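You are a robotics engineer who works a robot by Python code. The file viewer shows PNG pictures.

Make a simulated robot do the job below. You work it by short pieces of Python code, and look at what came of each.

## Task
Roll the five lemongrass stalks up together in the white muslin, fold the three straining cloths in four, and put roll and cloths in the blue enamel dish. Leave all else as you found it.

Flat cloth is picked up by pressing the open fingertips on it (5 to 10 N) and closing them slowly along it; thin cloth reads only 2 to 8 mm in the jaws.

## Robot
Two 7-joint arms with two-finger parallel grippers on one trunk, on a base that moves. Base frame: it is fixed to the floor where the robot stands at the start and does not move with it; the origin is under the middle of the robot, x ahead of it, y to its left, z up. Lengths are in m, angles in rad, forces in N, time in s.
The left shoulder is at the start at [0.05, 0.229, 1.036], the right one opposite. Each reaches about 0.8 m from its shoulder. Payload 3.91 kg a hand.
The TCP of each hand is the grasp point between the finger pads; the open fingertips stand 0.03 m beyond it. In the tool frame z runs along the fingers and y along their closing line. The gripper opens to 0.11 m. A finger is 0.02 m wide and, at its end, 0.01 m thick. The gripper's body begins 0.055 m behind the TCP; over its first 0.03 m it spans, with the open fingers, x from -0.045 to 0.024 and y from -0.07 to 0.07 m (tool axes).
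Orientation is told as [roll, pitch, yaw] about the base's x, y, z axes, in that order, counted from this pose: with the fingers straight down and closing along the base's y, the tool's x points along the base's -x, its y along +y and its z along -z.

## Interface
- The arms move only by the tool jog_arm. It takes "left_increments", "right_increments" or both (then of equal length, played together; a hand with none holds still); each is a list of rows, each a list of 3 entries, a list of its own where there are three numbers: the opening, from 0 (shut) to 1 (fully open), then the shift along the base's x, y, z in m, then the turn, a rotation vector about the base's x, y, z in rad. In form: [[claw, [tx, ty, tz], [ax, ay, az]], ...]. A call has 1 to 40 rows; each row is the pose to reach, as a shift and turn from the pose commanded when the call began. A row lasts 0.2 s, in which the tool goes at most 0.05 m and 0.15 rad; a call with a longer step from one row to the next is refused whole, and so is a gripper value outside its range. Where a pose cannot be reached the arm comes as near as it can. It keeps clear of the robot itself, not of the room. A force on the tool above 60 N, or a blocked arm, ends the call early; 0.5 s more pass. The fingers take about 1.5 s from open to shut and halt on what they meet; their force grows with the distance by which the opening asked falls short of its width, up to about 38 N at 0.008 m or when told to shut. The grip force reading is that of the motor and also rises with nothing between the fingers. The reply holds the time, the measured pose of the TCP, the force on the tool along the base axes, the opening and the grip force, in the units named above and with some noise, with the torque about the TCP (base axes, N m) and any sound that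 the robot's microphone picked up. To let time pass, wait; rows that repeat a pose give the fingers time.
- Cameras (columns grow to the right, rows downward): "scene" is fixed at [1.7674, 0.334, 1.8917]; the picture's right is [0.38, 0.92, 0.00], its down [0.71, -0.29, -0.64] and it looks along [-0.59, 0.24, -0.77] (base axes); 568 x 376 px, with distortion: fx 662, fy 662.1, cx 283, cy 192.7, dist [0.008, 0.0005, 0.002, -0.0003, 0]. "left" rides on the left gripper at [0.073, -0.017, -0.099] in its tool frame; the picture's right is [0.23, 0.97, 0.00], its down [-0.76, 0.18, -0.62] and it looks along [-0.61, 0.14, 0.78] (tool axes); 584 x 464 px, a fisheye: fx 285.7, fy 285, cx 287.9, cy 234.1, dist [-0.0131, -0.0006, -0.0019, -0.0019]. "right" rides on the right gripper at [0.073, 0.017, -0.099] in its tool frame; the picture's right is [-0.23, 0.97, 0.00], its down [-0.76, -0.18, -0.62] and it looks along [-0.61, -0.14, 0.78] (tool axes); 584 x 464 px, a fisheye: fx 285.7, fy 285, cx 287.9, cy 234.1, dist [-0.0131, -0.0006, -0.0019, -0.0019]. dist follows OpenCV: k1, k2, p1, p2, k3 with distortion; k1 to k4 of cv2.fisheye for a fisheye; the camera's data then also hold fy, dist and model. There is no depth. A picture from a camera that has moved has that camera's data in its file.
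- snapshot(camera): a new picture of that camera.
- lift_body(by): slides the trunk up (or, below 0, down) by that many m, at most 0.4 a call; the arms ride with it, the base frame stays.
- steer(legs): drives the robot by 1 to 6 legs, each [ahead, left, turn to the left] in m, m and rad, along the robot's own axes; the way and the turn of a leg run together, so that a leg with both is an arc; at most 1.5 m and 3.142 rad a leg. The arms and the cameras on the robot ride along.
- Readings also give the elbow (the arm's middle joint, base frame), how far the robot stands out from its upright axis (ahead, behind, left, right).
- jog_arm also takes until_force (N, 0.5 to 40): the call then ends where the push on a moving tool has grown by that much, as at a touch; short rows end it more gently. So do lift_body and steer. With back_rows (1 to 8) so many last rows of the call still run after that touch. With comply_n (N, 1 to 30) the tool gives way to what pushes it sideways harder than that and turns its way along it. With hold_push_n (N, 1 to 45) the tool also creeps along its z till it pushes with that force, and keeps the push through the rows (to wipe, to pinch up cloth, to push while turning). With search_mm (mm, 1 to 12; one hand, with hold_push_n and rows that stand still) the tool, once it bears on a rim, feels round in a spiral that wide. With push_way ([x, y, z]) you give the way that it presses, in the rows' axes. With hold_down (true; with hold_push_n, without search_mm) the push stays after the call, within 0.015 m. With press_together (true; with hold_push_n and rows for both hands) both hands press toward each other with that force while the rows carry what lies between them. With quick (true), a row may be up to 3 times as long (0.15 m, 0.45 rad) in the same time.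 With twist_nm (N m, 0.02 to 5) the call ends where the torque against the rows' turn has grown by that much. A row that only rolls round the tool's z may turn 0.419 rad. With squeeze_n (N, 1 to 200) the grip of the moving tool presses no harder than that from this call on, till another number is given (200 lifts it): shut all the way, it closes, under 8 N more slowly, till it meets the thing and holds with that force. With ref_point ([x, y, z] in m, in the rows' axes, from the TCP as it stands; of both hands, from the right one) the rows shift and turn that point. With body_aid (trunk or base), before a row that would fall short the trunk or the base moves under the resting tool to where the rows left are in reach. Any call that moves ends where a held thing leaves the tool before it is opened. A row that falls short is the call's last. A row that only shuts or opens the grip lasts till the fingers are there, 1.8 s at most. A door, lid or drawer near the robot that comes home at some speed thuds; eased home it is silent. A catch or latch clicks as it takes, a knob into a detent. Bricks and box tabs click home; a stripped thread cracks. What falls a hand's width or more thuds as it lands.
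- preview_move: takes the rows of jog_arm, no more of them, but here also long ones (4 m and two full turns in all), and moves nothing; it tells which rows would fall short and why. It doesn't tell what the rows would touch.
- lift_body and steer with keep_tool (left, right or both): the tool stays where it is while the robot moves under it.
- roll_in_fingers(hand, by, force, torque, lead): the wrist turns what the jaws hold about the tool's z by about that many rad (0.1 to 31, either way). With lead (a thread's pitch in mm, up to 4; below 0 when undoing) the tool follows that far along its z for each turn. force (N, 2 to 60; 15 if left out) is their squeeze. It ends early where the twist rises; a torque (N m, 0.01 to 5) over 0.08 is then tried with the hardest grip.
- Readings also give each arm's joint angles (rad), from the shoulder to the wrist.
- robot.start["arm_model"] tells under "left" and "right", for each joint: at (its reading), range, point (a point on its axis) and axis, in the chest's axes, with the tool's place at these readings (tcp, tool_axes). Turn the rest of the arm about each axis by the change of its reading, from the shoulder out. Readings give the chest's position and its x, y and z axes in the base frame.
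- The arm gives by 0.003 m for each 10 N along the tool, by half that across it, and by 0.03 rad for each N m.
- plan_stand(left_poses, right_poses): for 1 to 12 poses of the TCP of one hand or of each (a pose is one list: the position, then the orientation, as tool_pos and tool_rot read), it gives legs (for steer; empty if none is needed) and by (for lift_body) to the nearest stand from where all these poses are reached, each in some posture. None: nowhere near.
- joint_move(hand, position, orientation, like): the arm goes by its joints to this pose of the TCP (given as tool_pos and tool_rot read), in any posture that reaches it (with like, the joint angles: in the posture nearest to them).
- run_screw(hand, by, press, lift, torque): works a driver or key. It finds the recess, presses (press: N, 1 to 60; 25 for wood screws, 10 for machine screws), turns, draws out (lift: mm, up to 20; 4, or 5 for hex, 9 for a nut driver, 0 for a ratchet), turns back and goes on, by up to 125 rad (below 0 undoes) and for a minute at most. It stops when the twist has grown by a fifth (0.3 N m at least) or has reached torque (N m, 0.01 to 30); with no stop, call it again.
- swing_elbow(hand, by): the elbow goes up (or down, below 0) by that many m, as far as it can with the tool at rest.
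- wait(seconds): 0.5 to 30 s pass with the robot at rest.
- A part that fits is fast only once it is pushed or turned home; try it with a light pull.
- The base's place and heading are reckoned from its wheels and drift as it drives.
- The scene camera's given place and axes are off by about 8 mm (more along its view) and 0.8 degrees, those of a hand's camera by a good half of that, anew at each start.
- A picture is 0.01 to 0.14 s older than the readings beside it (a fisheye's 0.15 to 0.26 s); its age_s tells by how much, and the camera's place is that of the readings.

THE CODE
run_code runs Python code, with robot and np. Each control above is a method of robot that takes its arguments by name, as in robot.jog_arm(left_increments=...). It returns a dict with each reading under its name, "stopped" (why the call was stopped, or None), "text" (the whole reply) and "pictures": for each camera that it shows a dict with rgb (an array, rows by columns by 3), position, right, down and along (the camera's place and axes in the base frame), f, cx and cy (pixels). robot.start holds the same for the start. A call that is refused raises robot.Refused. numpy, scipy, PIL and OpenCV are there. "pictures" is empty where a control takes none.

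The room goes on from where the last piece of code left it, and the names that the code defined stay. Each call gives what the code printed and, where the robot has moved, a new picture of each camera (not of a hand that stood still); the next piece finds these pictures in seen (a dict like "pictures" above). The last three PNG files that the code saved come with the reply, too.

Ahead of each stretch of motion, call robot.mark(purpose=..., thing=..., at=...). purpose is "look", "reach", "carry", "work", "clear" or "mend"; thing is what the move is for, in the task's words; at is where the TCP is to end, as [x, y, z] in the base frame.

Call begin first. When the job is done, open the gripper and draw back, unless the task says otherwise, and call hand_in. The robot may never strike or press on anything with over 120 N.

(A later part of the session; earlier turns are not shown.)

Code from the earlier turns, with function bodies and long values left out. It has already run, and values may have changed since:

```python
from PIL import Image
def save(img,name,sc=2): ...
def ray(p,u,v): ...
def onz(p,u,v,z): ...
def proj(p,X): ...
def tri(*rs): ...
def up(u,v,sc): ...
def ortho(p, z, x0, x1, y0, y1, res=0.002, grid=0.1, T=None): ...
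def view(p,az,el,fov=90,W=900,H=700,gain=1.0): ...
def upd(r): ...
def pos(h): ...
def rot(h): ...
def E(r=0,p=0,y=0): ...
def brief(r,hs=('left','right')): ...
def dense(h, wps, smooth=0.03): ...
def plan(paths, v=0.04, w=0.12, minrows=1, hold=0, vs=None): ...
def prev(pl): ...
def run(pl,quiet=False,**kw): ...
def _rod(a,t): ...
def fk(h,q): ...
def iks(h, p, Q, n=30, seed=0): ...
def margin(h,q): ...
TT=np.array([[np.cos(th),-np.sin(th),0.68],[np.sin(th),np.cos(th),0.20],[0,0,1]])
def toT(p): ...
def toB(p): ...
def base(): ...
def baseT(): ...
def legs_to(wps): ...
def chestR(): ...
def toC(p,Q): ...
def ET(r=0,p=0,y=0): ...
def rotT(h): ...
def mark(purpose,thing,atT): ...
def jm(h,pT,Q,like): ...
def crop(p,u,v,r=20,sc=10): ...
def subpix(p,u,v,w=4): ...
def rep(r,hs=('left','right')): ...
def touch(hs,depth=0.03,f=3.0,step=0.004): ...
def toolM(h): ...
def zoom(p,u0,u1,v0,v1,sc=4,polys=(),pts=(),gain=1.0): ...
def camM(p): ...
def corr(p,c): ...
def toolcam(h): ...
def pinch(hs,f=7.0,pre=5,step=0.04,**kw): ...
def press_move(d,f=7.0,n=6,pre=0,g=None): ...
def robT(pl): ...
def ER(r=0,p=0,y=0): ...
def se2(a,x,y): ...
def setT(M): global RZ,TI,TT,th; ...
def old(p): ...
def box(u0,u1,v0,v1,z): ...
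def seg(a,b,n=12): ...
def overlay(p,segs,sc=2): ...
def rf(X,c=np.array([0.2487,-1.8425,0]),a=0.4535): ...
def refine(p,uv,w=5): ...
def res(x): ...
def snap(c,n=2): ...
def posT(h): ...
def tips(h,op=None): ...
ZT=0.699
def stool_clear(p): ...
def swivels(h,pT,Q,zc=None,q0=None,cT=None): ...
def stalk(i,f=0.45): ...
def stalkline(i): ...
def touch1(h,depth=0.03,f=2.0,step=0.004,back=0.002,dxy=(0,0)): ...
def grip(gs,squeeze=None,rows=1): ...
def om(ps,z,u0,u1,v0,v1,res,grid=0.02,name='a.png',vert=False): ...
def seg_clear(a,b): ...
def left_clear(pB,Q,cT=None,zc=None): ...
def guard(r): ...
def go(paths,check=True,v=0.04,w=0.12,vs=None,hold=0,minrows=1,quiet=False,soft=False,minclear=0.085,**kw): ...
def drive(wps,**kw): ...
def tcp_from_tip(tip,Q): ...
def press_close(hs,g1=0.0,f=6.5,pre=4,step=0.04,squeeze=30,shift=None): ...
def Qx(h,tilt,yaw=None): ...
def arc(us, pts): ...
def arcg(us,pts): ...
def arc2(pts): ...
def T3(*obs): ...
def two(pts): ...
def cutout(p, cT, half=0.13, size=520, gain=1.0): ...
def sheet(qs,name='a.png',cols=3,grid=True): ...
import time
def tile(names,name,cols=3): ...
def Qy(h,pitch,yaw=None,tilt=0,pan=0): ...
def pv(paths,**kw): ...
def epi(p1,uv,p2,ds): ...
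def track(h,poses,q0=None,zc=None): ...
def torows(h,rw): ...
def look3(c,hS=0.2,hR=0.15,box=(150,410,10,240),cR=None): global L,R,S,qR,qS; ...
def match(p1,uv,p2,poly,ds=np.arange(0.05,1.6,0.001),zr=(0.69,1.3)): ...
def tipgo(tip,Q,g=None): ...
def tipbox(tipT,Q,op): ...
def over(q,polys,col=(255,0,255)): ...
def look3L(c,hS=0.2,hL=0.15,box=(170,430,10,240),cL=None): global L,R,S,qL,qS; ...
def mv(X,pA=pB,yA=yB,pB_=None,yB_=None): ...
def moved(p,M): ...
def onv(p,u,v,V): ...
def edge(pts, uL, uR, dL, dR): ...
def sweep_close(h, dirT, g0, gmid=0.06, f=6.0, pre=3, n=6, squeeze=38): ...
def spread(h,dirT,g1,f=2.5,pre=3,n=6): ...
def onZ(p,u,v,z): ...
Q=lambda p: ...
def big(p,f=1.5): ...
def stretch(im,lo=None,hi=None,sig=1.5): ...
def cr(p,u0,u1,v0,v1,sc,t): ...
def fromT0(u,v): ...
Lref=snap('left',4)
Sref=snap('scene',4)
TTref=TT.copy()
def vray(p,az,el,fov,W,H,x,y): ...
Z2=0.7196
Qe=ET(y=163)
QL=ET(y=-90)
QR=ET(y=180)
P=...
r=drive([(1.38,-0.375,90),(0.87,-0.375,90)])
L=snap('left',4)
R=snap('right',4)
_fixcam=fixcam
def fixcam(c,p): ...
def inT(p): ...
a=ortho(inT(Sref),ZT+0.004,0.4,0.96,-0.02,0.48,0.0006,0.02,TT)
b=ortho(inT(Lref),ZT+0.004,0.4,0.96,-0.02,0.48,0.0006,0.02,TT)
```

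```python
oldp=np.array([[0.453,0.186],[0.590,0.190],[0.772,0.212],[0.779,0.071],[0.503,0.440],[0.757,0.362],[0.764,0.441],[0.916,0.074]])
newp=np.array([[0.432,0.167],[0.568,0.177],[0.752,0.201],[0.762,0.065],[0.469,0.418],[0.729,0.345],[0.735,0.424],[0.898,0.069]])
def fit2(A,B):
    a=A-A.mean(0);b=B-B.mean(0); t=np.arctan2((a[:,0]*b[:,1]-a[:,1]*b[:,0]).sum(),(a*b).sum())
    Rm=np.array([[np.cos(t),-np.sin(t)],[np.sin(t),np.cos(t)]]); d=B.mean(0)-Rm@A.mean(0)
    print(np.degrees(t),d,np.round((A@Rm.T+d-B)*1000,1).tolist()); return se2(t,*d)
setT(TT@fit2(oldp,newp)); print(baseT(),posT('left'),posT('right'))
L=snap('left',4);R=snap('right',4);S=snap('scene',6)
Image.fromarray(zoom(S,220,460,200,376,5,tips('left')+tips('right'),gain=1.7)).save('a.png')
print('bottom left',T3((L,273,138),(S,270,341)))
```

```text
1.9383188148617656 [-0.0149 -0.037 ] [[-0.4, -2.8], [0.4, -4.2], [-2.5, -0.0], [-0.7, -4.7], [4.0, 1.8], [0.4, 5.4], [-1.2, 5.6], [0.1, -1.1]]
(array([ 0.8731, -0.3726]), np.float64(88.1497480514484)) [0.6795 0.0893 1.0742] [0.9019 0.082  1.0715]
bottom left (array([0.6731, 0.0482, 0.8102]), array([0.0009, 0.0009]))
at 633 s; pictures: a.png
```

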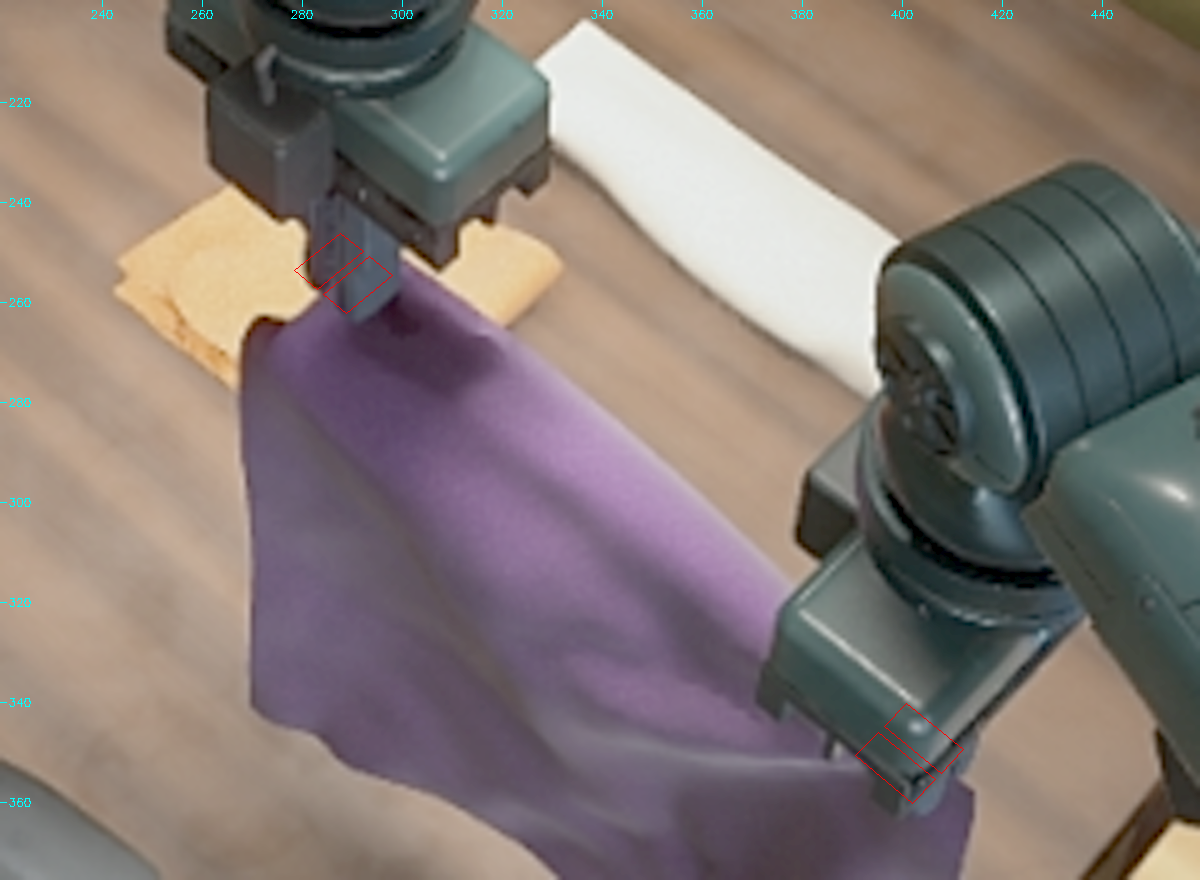

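```python
o,d=ray(R,276,78); print([tuple(toT(o+d*s).round(3).tolist()) for s in(0.35,0.37,0.39,0.41)])
r=drive([(0.815,-0.345,95)])
QL=ET(y=-93);QR=ET(y=177)
def pair(uL,vL,hL,uR,vR,hR,tL=0,tR=0,y=0,gL=None,gR=None):
    return tipgo([uL,vL,ZT+hL],Qx('left',tL,-90+y),gL),tipgo([uR,vR,ZT+hR],Qx('right',tR,180+y),gR)
def pairs(ls): 
    ps=[pair(*l) for l in ls]; return {'left':[p[0] for p in ps],'right':[p[1] for p in ps]}
mark('work','straining cloth (purple): lay it down for the first fold',(0.515,0.213,0.995))
P=pairs([(0.515,0.213,0.275,0.734,0.197,0.284,0,0,-3)])
pv(P,v=0.025)
r=go(P,v=0.025,hold=1)
time.sleep(3.0)
L=snap('left',3);R=snap('right',3);S=snap('scene',4)
Image.fromarray(np.hstack([zoom(L,200,520,20,300,3,gain=1.3),zoom(R,130,450,20,300,3,gain=1.3)])).save('a.png')
Image.fromarray(zoom(S,170,410,150,376,4,gain=1.7)).save('b.png')
```

```text
[(0.932, 0.083, 0.821), (0.93, 0.084, 0.802), (0.928, 0.086, 0.782), (0.925, 0.087, 0.762)]
legs [[0.029, 0.057, 0.12]]
t=634.1 stopped=None
  left [0.7744 0.4133 1.0739] [  0.2  -0.1 -48.7] F [0.3, -0.3, -1.3] open 0.0025 gf 38.5 elb [0.72, 0.1299, 1.1799]
  right [0.9476 0.5606 1.0695] [  -0.1    0.3 -138.5] F [-0.2, -1.0, 0.2] open 0.0025 gf 37.9 elb [1.223, 0.661, 1.1962]
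  # stops so far: 2
base (array([ 0.8125, -0.345 ]), np.float64(95.42631204960983)) [0.56, 0.3, 0.5, 0.36]
8 rows; clear 0.1606337406937821 | every row is in reach
t=637.3 stopped=None
  left [0.5146 0.2133 1.0043] [  0.   0. -93.] F [0.2, -0.9, -1.4] open 0.0025 gf 38.0
  right [0.734  0.1967 1.0128] [  0.    0.  177.3] F [0.4, -0.6, -0.1] open 0.0025 gf 37.9
  # stops so far: 2
  elbows [ 0.4037 -0.0633  1.153 ] [0.9893 0.0318 1.165 ]
at 640 s; pictures: scene, right, left, a.png, b.png
```

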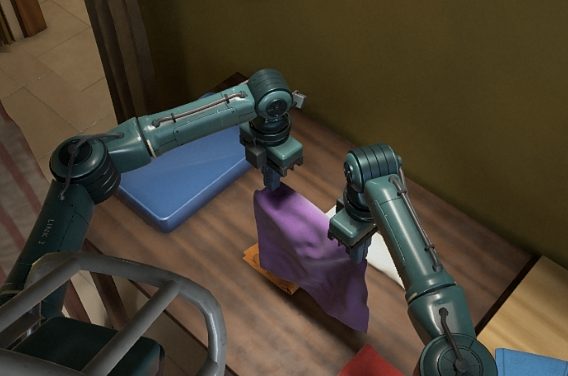

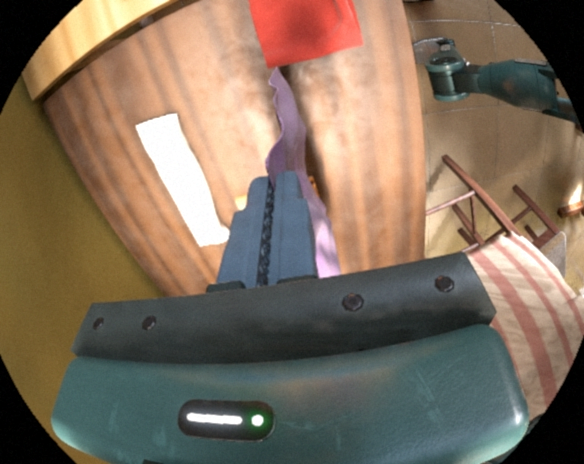

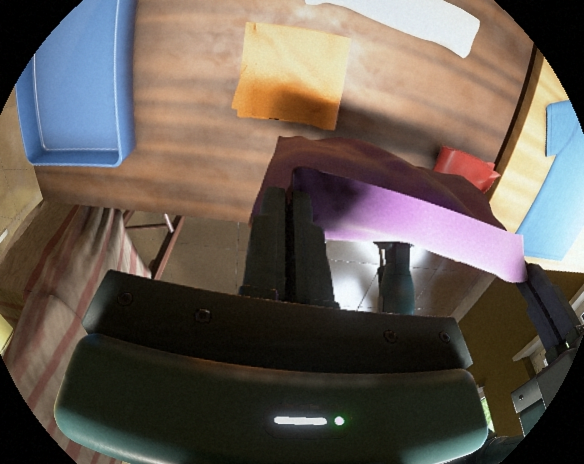

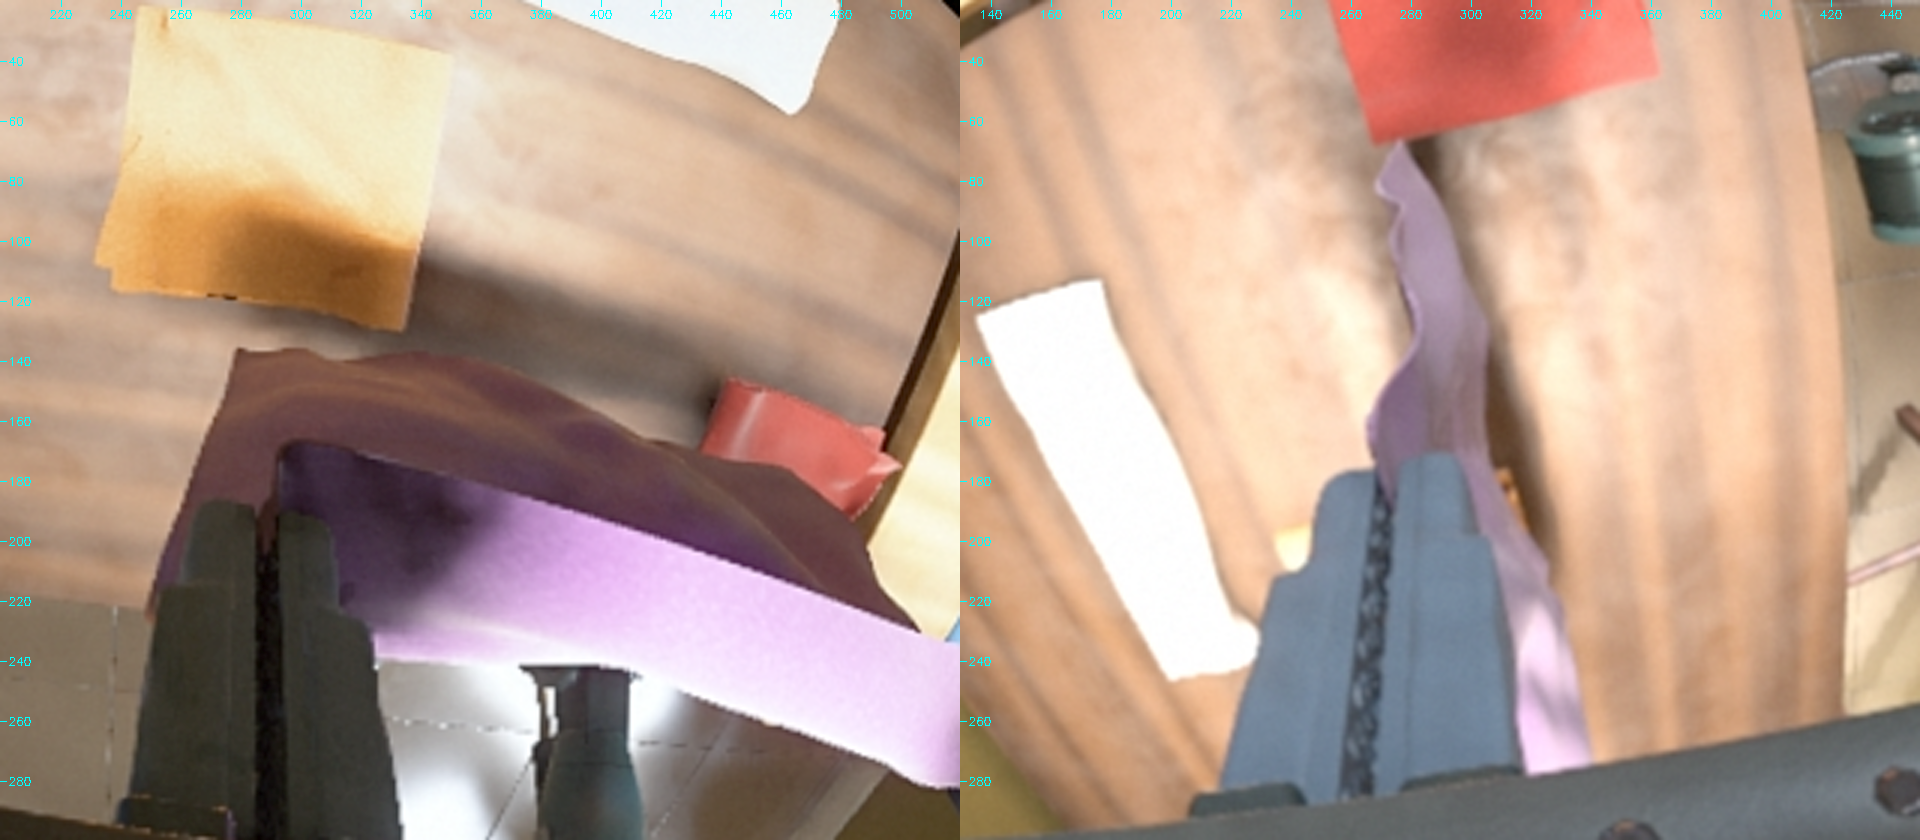

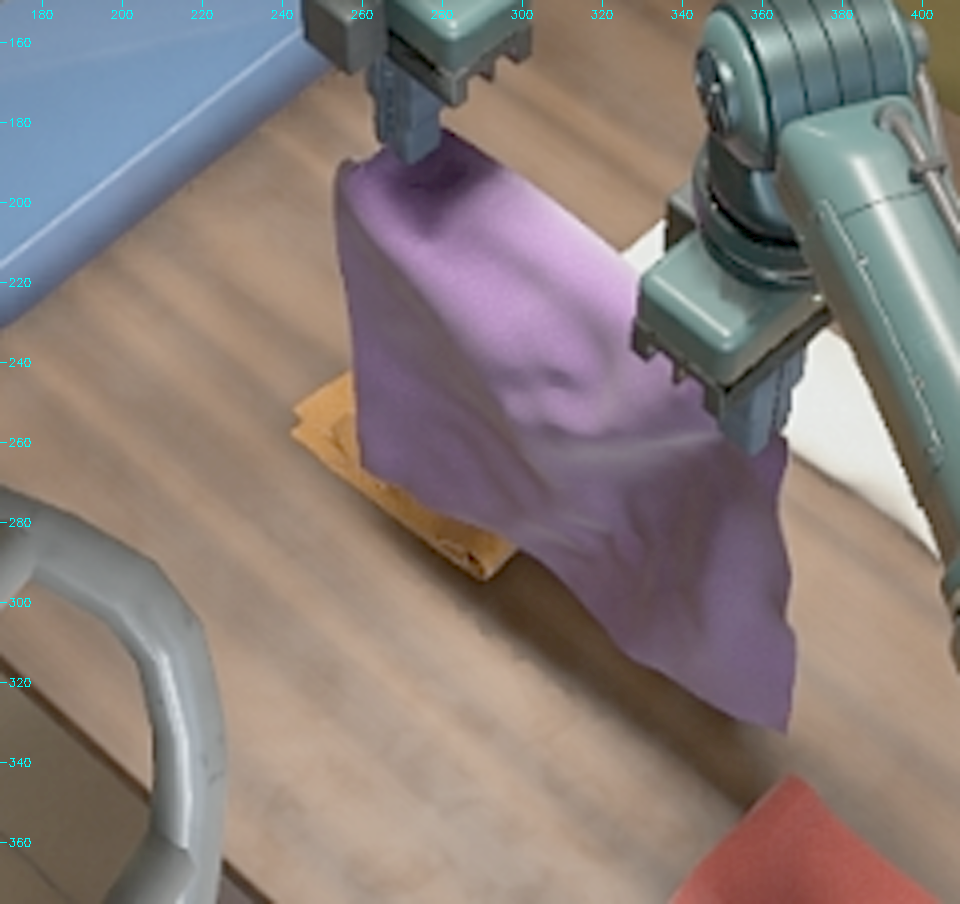

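```python
print('bl',T3((L,278.5,136),(S,259.8,266)))
print('br',T3((R,276,67),(S,366,332)))
for uv in [(295,287),(327,313)]:
    o,d=ray(S,*uv); print(uv,[tuple(toT(onz(S,*uv,z)).round(3).tolist()) for z in(0.72,0.74)])
print('orange corner',toT(onz(L,334,130,ZT+0.004)),toT(onz(S,290.5,294,ZT+0.004)),'red',toT(onz(R,267,67,ZT+0.006)),toT(onz(S,367.5,343,ZT+0.006)))
```

```text
bl (array([0.5139, 0.178 , 0.743 ]), array([0.0015, 0.0015]))
br (array([0.7795, 0.1915, 0.7858]), array([0.0005, 0.0005]))
(295, 287) [(0.593, 0.202, 0.72), (0.601, 0.193, 0.74)]
(327, 313) [(0.68, 0.202, 0.72), (0.686, 0.193, 0.74)]
orange corner [0.5915 0.1879 0.703 ] [0.5902 0.1915 0.703 ] red [0.7763 0.2082 0.705 ] [0.7753 0.2138 0.705 ]
at 640 s; pictures: none, as the robot has not moved
```

```python
for z in(0.72,0.74,0.76,0.78,0.80):
    a=onz(S,366,332,z); b=onz(R,276,67,z); print(z,toT(a).round(3),toT(b).round(3),proj(L,a).round(1),proj(L,b).round(1))
for t in tips('right'): print(proj(S,t).mean(0))
for t in tips('left'): print(proj(S,t).mean(0))
Image.fromarray(zoom(L,380,560,130,310,6,gain=1.5)).save('a.png')
```

```text
0.72 [0.762 0.223 0.72 ] [0.774 0.196 0.72 ] [444.5 139.5] [444.1 156.7]
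0.74 [0.768 0.214 0.74 ] [0.775 0.194 0.74 ] [451.  150.7] [450.3 162.9]
0.76 [0.773 0.204 0.76 ] [0.777 0.193 0.76 ] [457.5 162.5] [456.7 169.6]
0.78 [0.778 0.194 0.78 ] [0.779 0.192 0.78 ] [464.2 175.1] [463.5 176.7]
0.8 [0.784 0.185 0.8  ] [0.78 0.19 0.8 ] [470.8 188.3] [470.6 184.5]
[359.605  252.8936]
[354.4755 257.2477]
[266.6625 181.3726]
[271.3243 185.1559]
at 640 s; pictures: a.png
```

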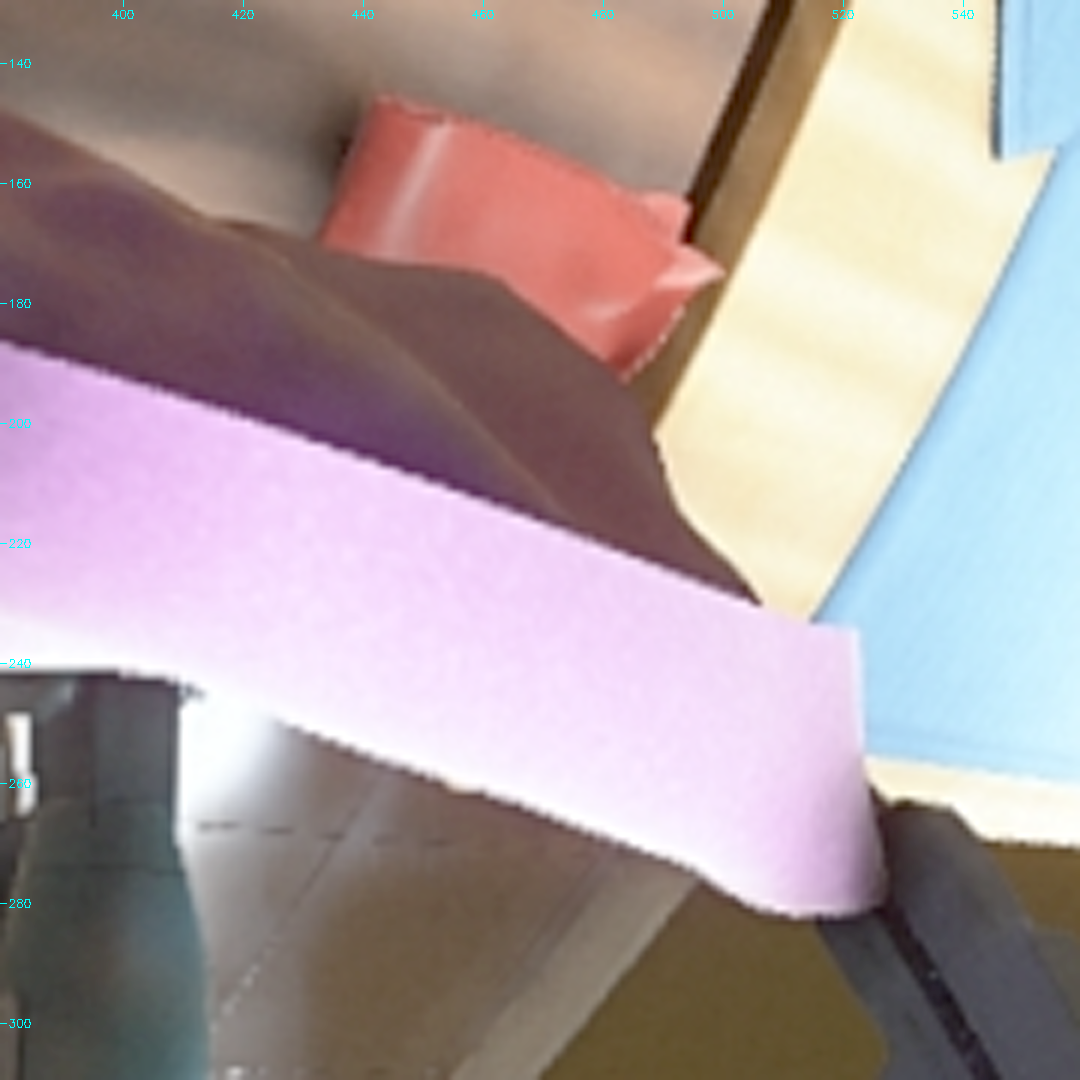

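```python
uL,uR=0.492,0.708
mark('work','straining cloth (purple): lay it down for the first fold',(uL,0.062,0.827))
seqs=[(0.203,0.252,0.178,0.232,-6),(0.203,0.232,0.178,0.207,-6),(0.185,0.209,0.162,0.187,-6),(0.143,0.174,0.124,0.157,-5),(0.098,0.132,0.083,0.121,-4),(0.062,0.098,0.05,0.09,-3)]
P=pairs([(uL,a,b+0.003,uR+0.0004*i,c,d,0,0,y) for i,(a,b,c,d,y) in enumerate(seqs)])
pv(P,v=0.02)
r=go(P,vs=[0.014,0.012,0.018,0.02,0.02,0.02],hold=1)
time.sleep(1.0)
L=snap('left',3);R=snap('right',3);S=snap('scene',4)
om([S,L,R],ZT+0.002,0.43,0.81,-0.02,0.26,0.00062,0.02,'a.png')
Image.fromarray(zoom(S,170,410,200,376,5,gain=1.7)).save('b.png')
```

```text
16 rows; clear 0.10022133603882229 | every row is in reach
t=644.6 stopped=None
  left [0.4921 0.0619 0.8298] [  0.1   0.1 -93. ] F [-0.1, -0.5, -1.4] open 0.0025 gf 37.9
  right [0.7101 0.05   0.8195] [  0.2  -0.1 176.7] F [0.6, -0.4, 0.0] open 0.0025 gf 38.4
  # stops so far: 2
  elbows [ 0.3107 -0.1701  1.084 ] [1.01   0.0315 1.0668]
at 645 s; pictures: scene, right, left, a.png, b.png
```

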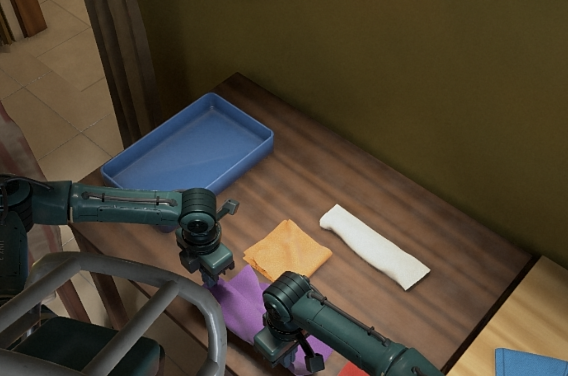

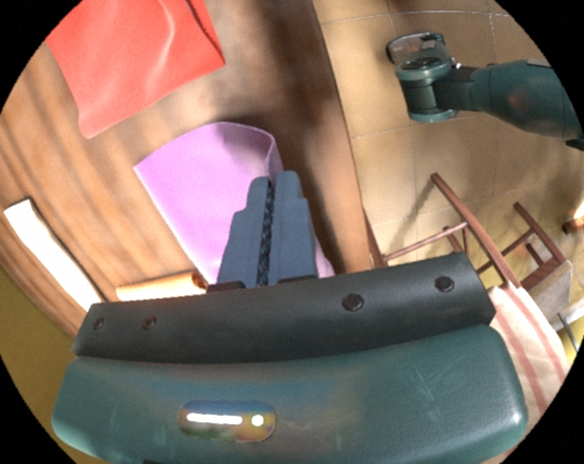

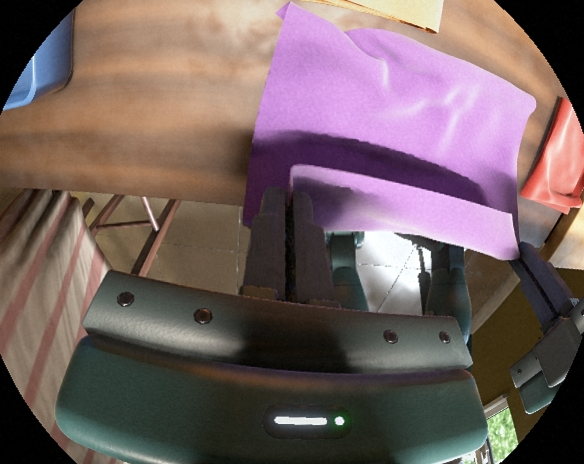

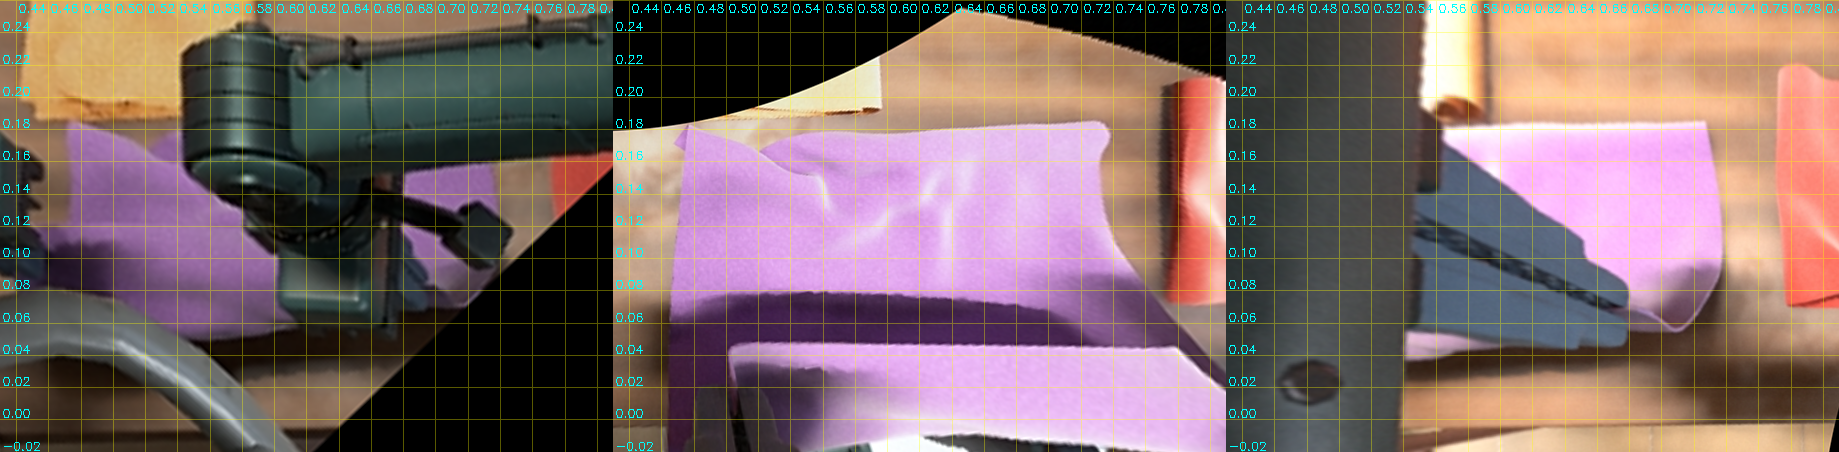

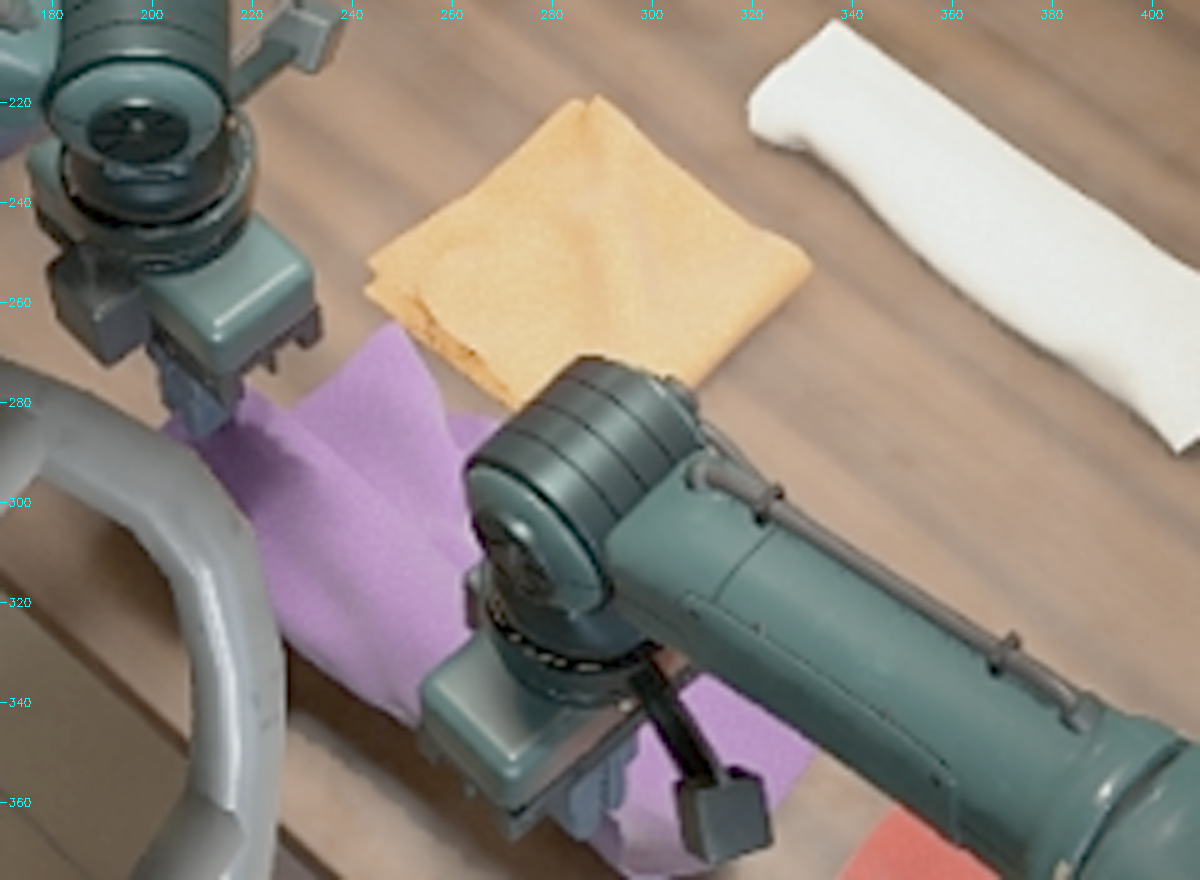

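```python
L=snap('left',8);R=snap('right',8)
Image.fromarray(np.vstack([zoom(L,250,550,0,130,6,gain=0.9)])).save('a.png')
Image.fromarray(zoom(R,110,340,100,300,6,gain=0.7)).save('b.png')
```

```text
at 645 s; pictures: a.png, b.png
```

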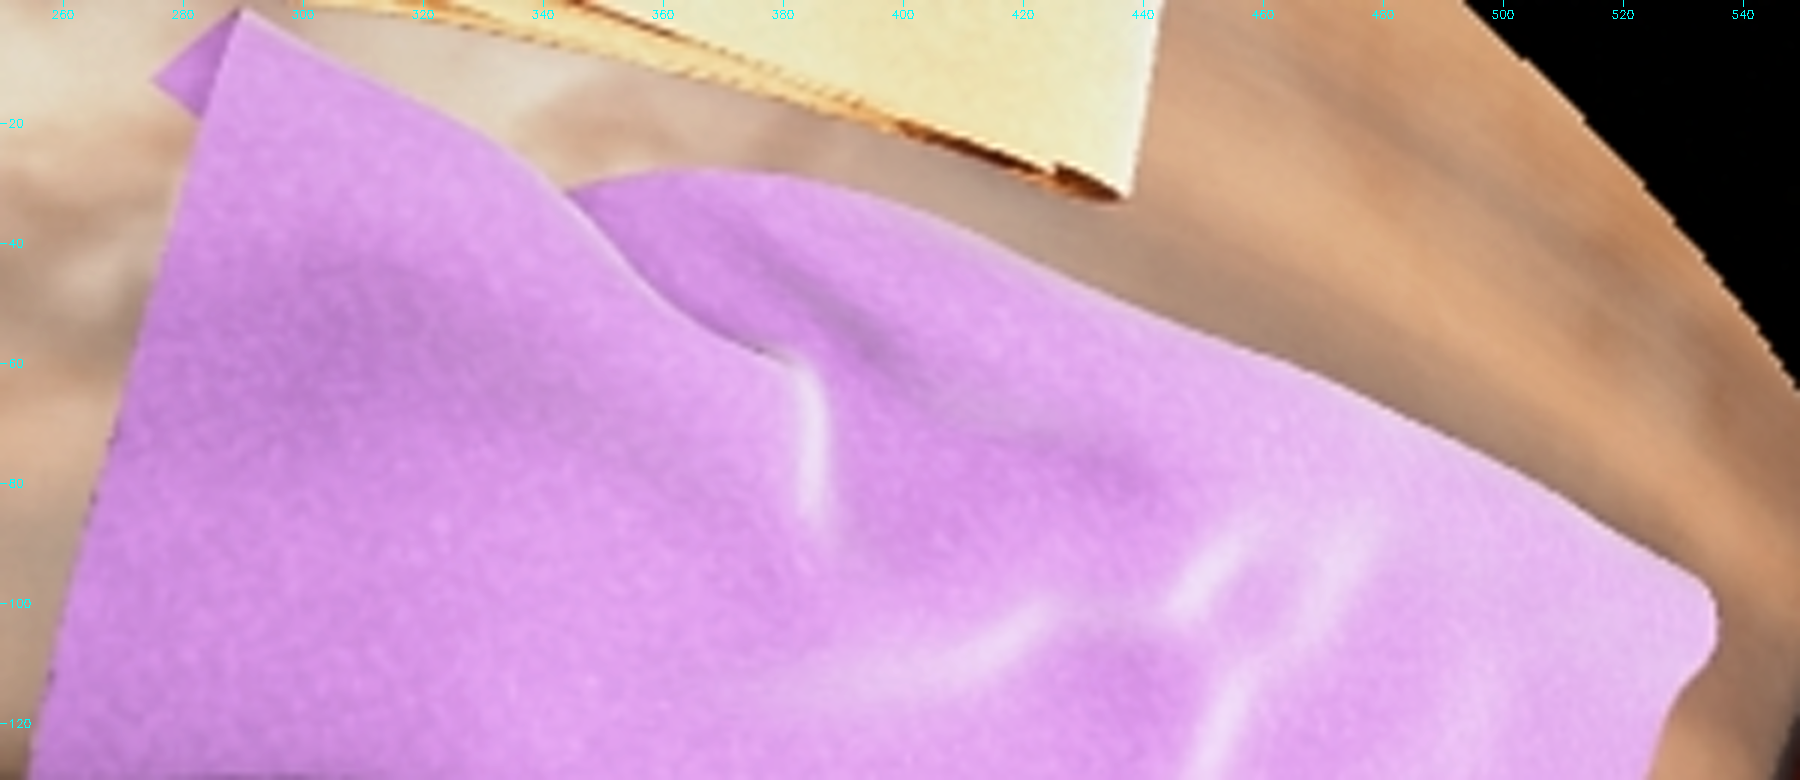

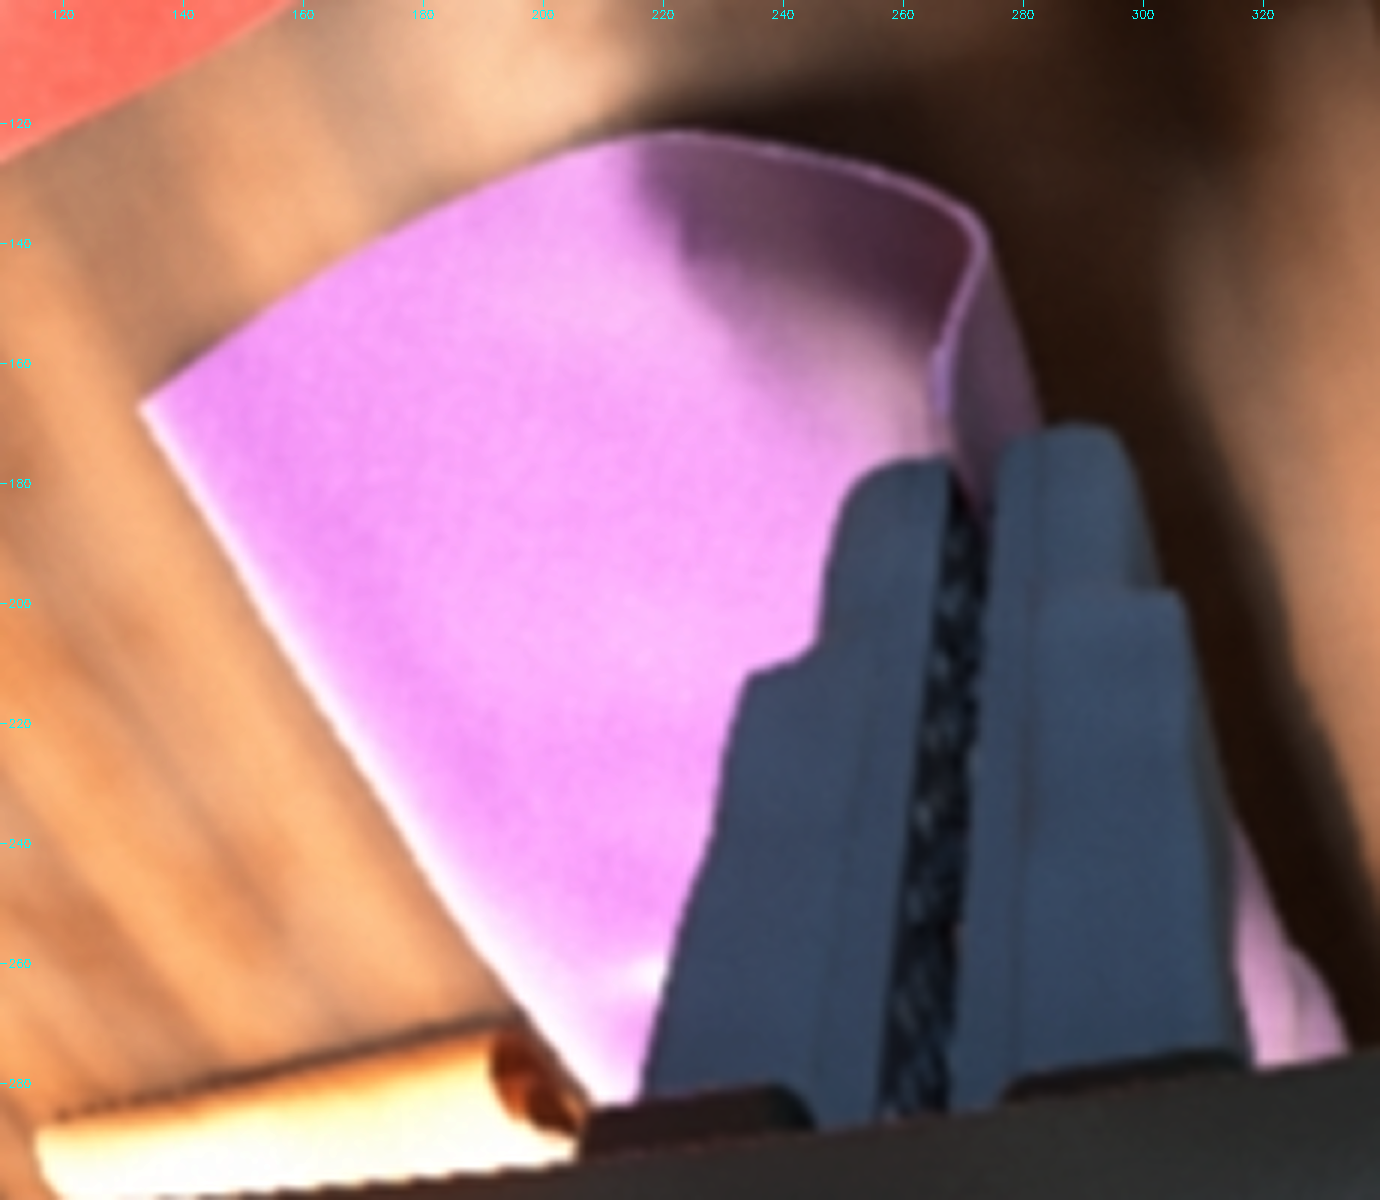

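```python
mark('work','straining cloth (purple): first fold',(0.498,0.16,0.742))
QLp=lambda p:Qy('left',p,-91)
QRt=lambda t:Qx('right',t,179)
P={'left':[tipgo([u,v,ZT+z],QLp(p)) for u,v,z,p in((0.494,0.10,0.095,0),(0.496,0.134,0.066,-3),(0.497,0.154,0.036,-7),(0.497,0.160,0.0135,-10))],
   'right':[tipgo([u,v,ZT+z],QRt(t)) for u,v,z,t in((0.712,0.095,0.083,0),(0.713,0.133,0.057,-3),(0.714,0.156,0.031,-7),(0.714,0.164,0.011,-10))]}
pv(P,v=0.02)
r=go(P,v=0.02,hold=1)
L=snap('left',4);R=snap('right',4);S=snap('scene',3)
Image.fromarray(np.hstack([zoom(L,170,490,80,310,3,gain=1.0),zoom(R,150,470,80,310,3,gain=1.0)])).save('a.png')
om([L,R],ZT+0.003,0.43,0.79,0.0,0.24,0.0004,0.02,'b.png')
```

```text
9 rows; clear 0.1045153978374782 | every row is in reach
t=646.9 stopped=None
  left [0.4925 0.1598 0.7424] [  9.6  -0.  -91.1] F [0.0, -0.6, -0.9] open 0.0025 gf 38.0
  right [0.7139 0.169  0.7399] [  9.8   0.  179. ] F [0.7, -0.6, 2.1] open 0.0025 gf 38.0
  # stops so far: 2
  elbows [ 0.3713 -0.1066  1.0331] [ 0.916  -0.0063  1.021 ]
at 647 s; pictures: scene, right, left, a.png, b.png
```

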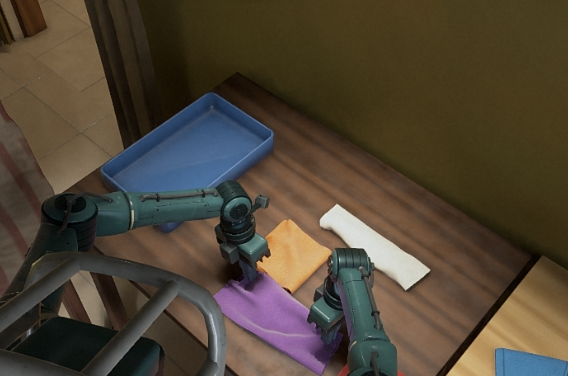

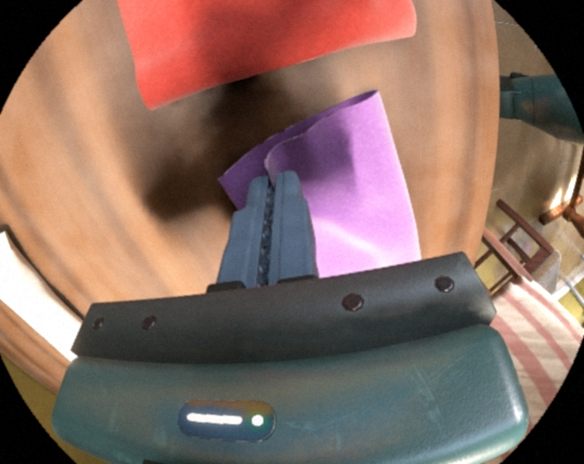

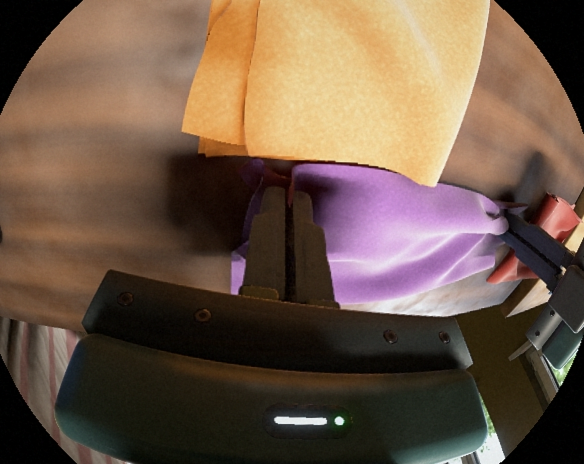

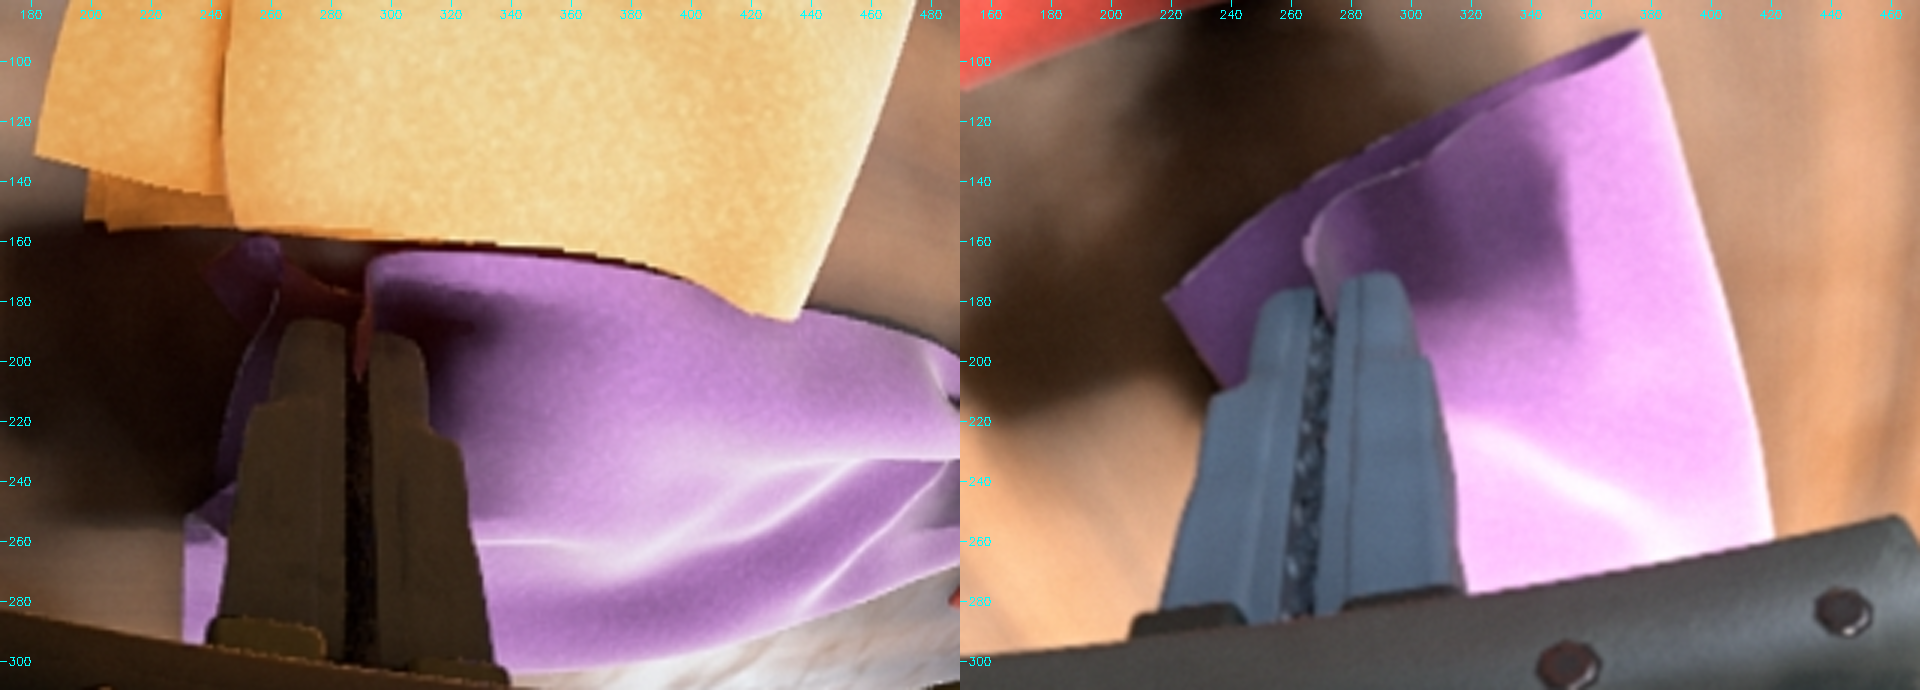

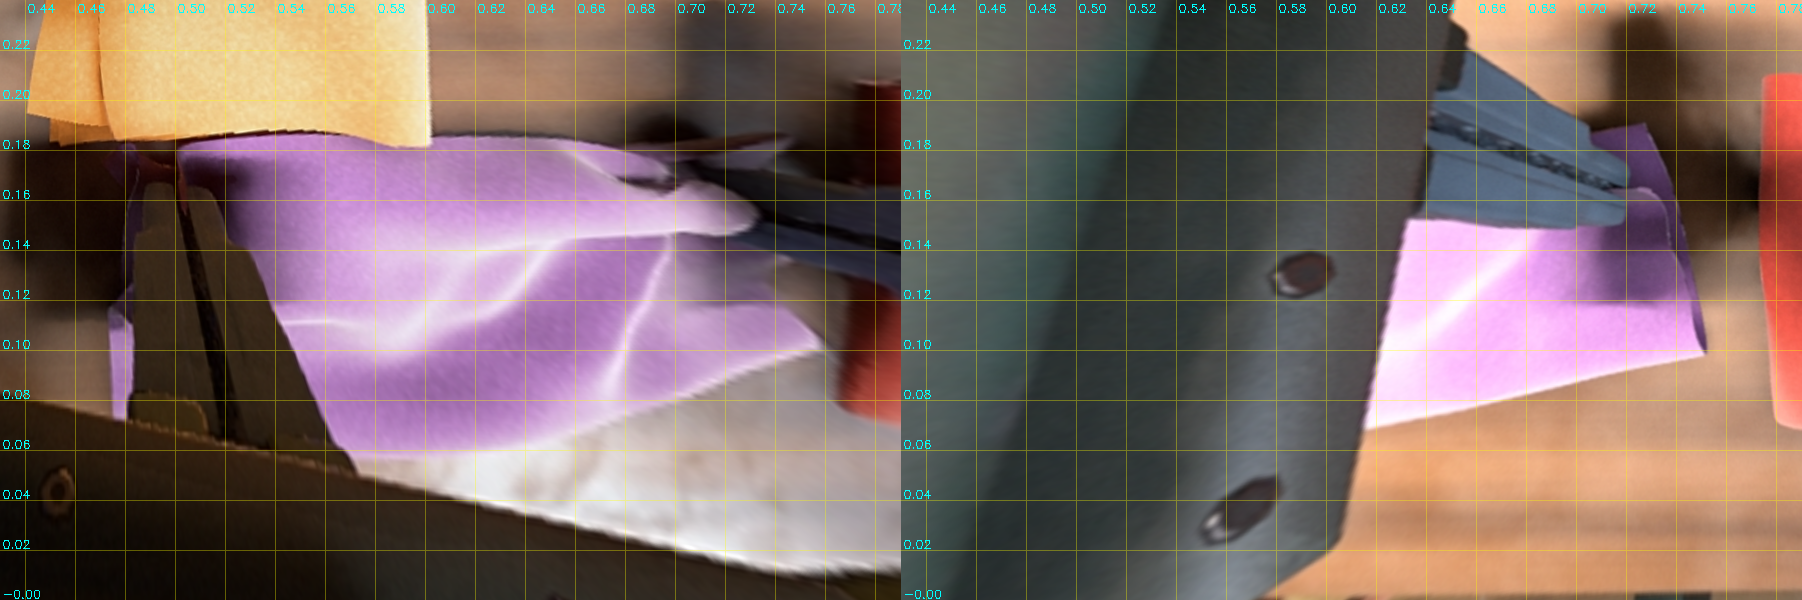

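```python
mark('mend','straining cloth (purple): hang it again',(0.50,0.13,1.04))
P=pairs([(0.496,0.14,0.06,0.713,0.14,0.055,0,-3,-1),(0.496,0.12,0.15,0.712,0.115,0.147,0,0,-1),(0.50,0.14,0.315,0.715,0.125,0.312,0,0,-3)])
pv(P,v=0.03)
r=go(P,vs=[0.025,0.035,0.04],hold=1)
time.sleep(3.0)
L=snap('left',8);R=snap('right',8);S=snap('scene',10)
Image.fromarray(np.hstack([zoom(L,240,540,100,300,4,gain=1.8)[:800],zoom(R,220,370,30,230,4,gain=1.3)])).save('a.png')
Image.fromarray(zoom(S,200,400,170,376,5,gain=1.8)).save('b.png')
```

```text
12 rows; clear 0.1320821366567389 | every row is in reach
t=649.5 stopped=None
  left [0.4997 0.1403 1.0438] [  0.5   0.  -92.8] F [0.1, -0.6, -1.5] open 0.0025 gf 37.8
  right [0.7148 0.1256 1.0407] [  0.1   0.  177.3] F [0.3, -0.5, -0.3] open 0.0025 gf 38.4
  # stops so far: 2
  elbows [ 0.3509 -0.1128  1.1648] [1.0017 0.0301 1.183 ]
at 653 s; pictures: scene, right, left, a.png, b.png
```

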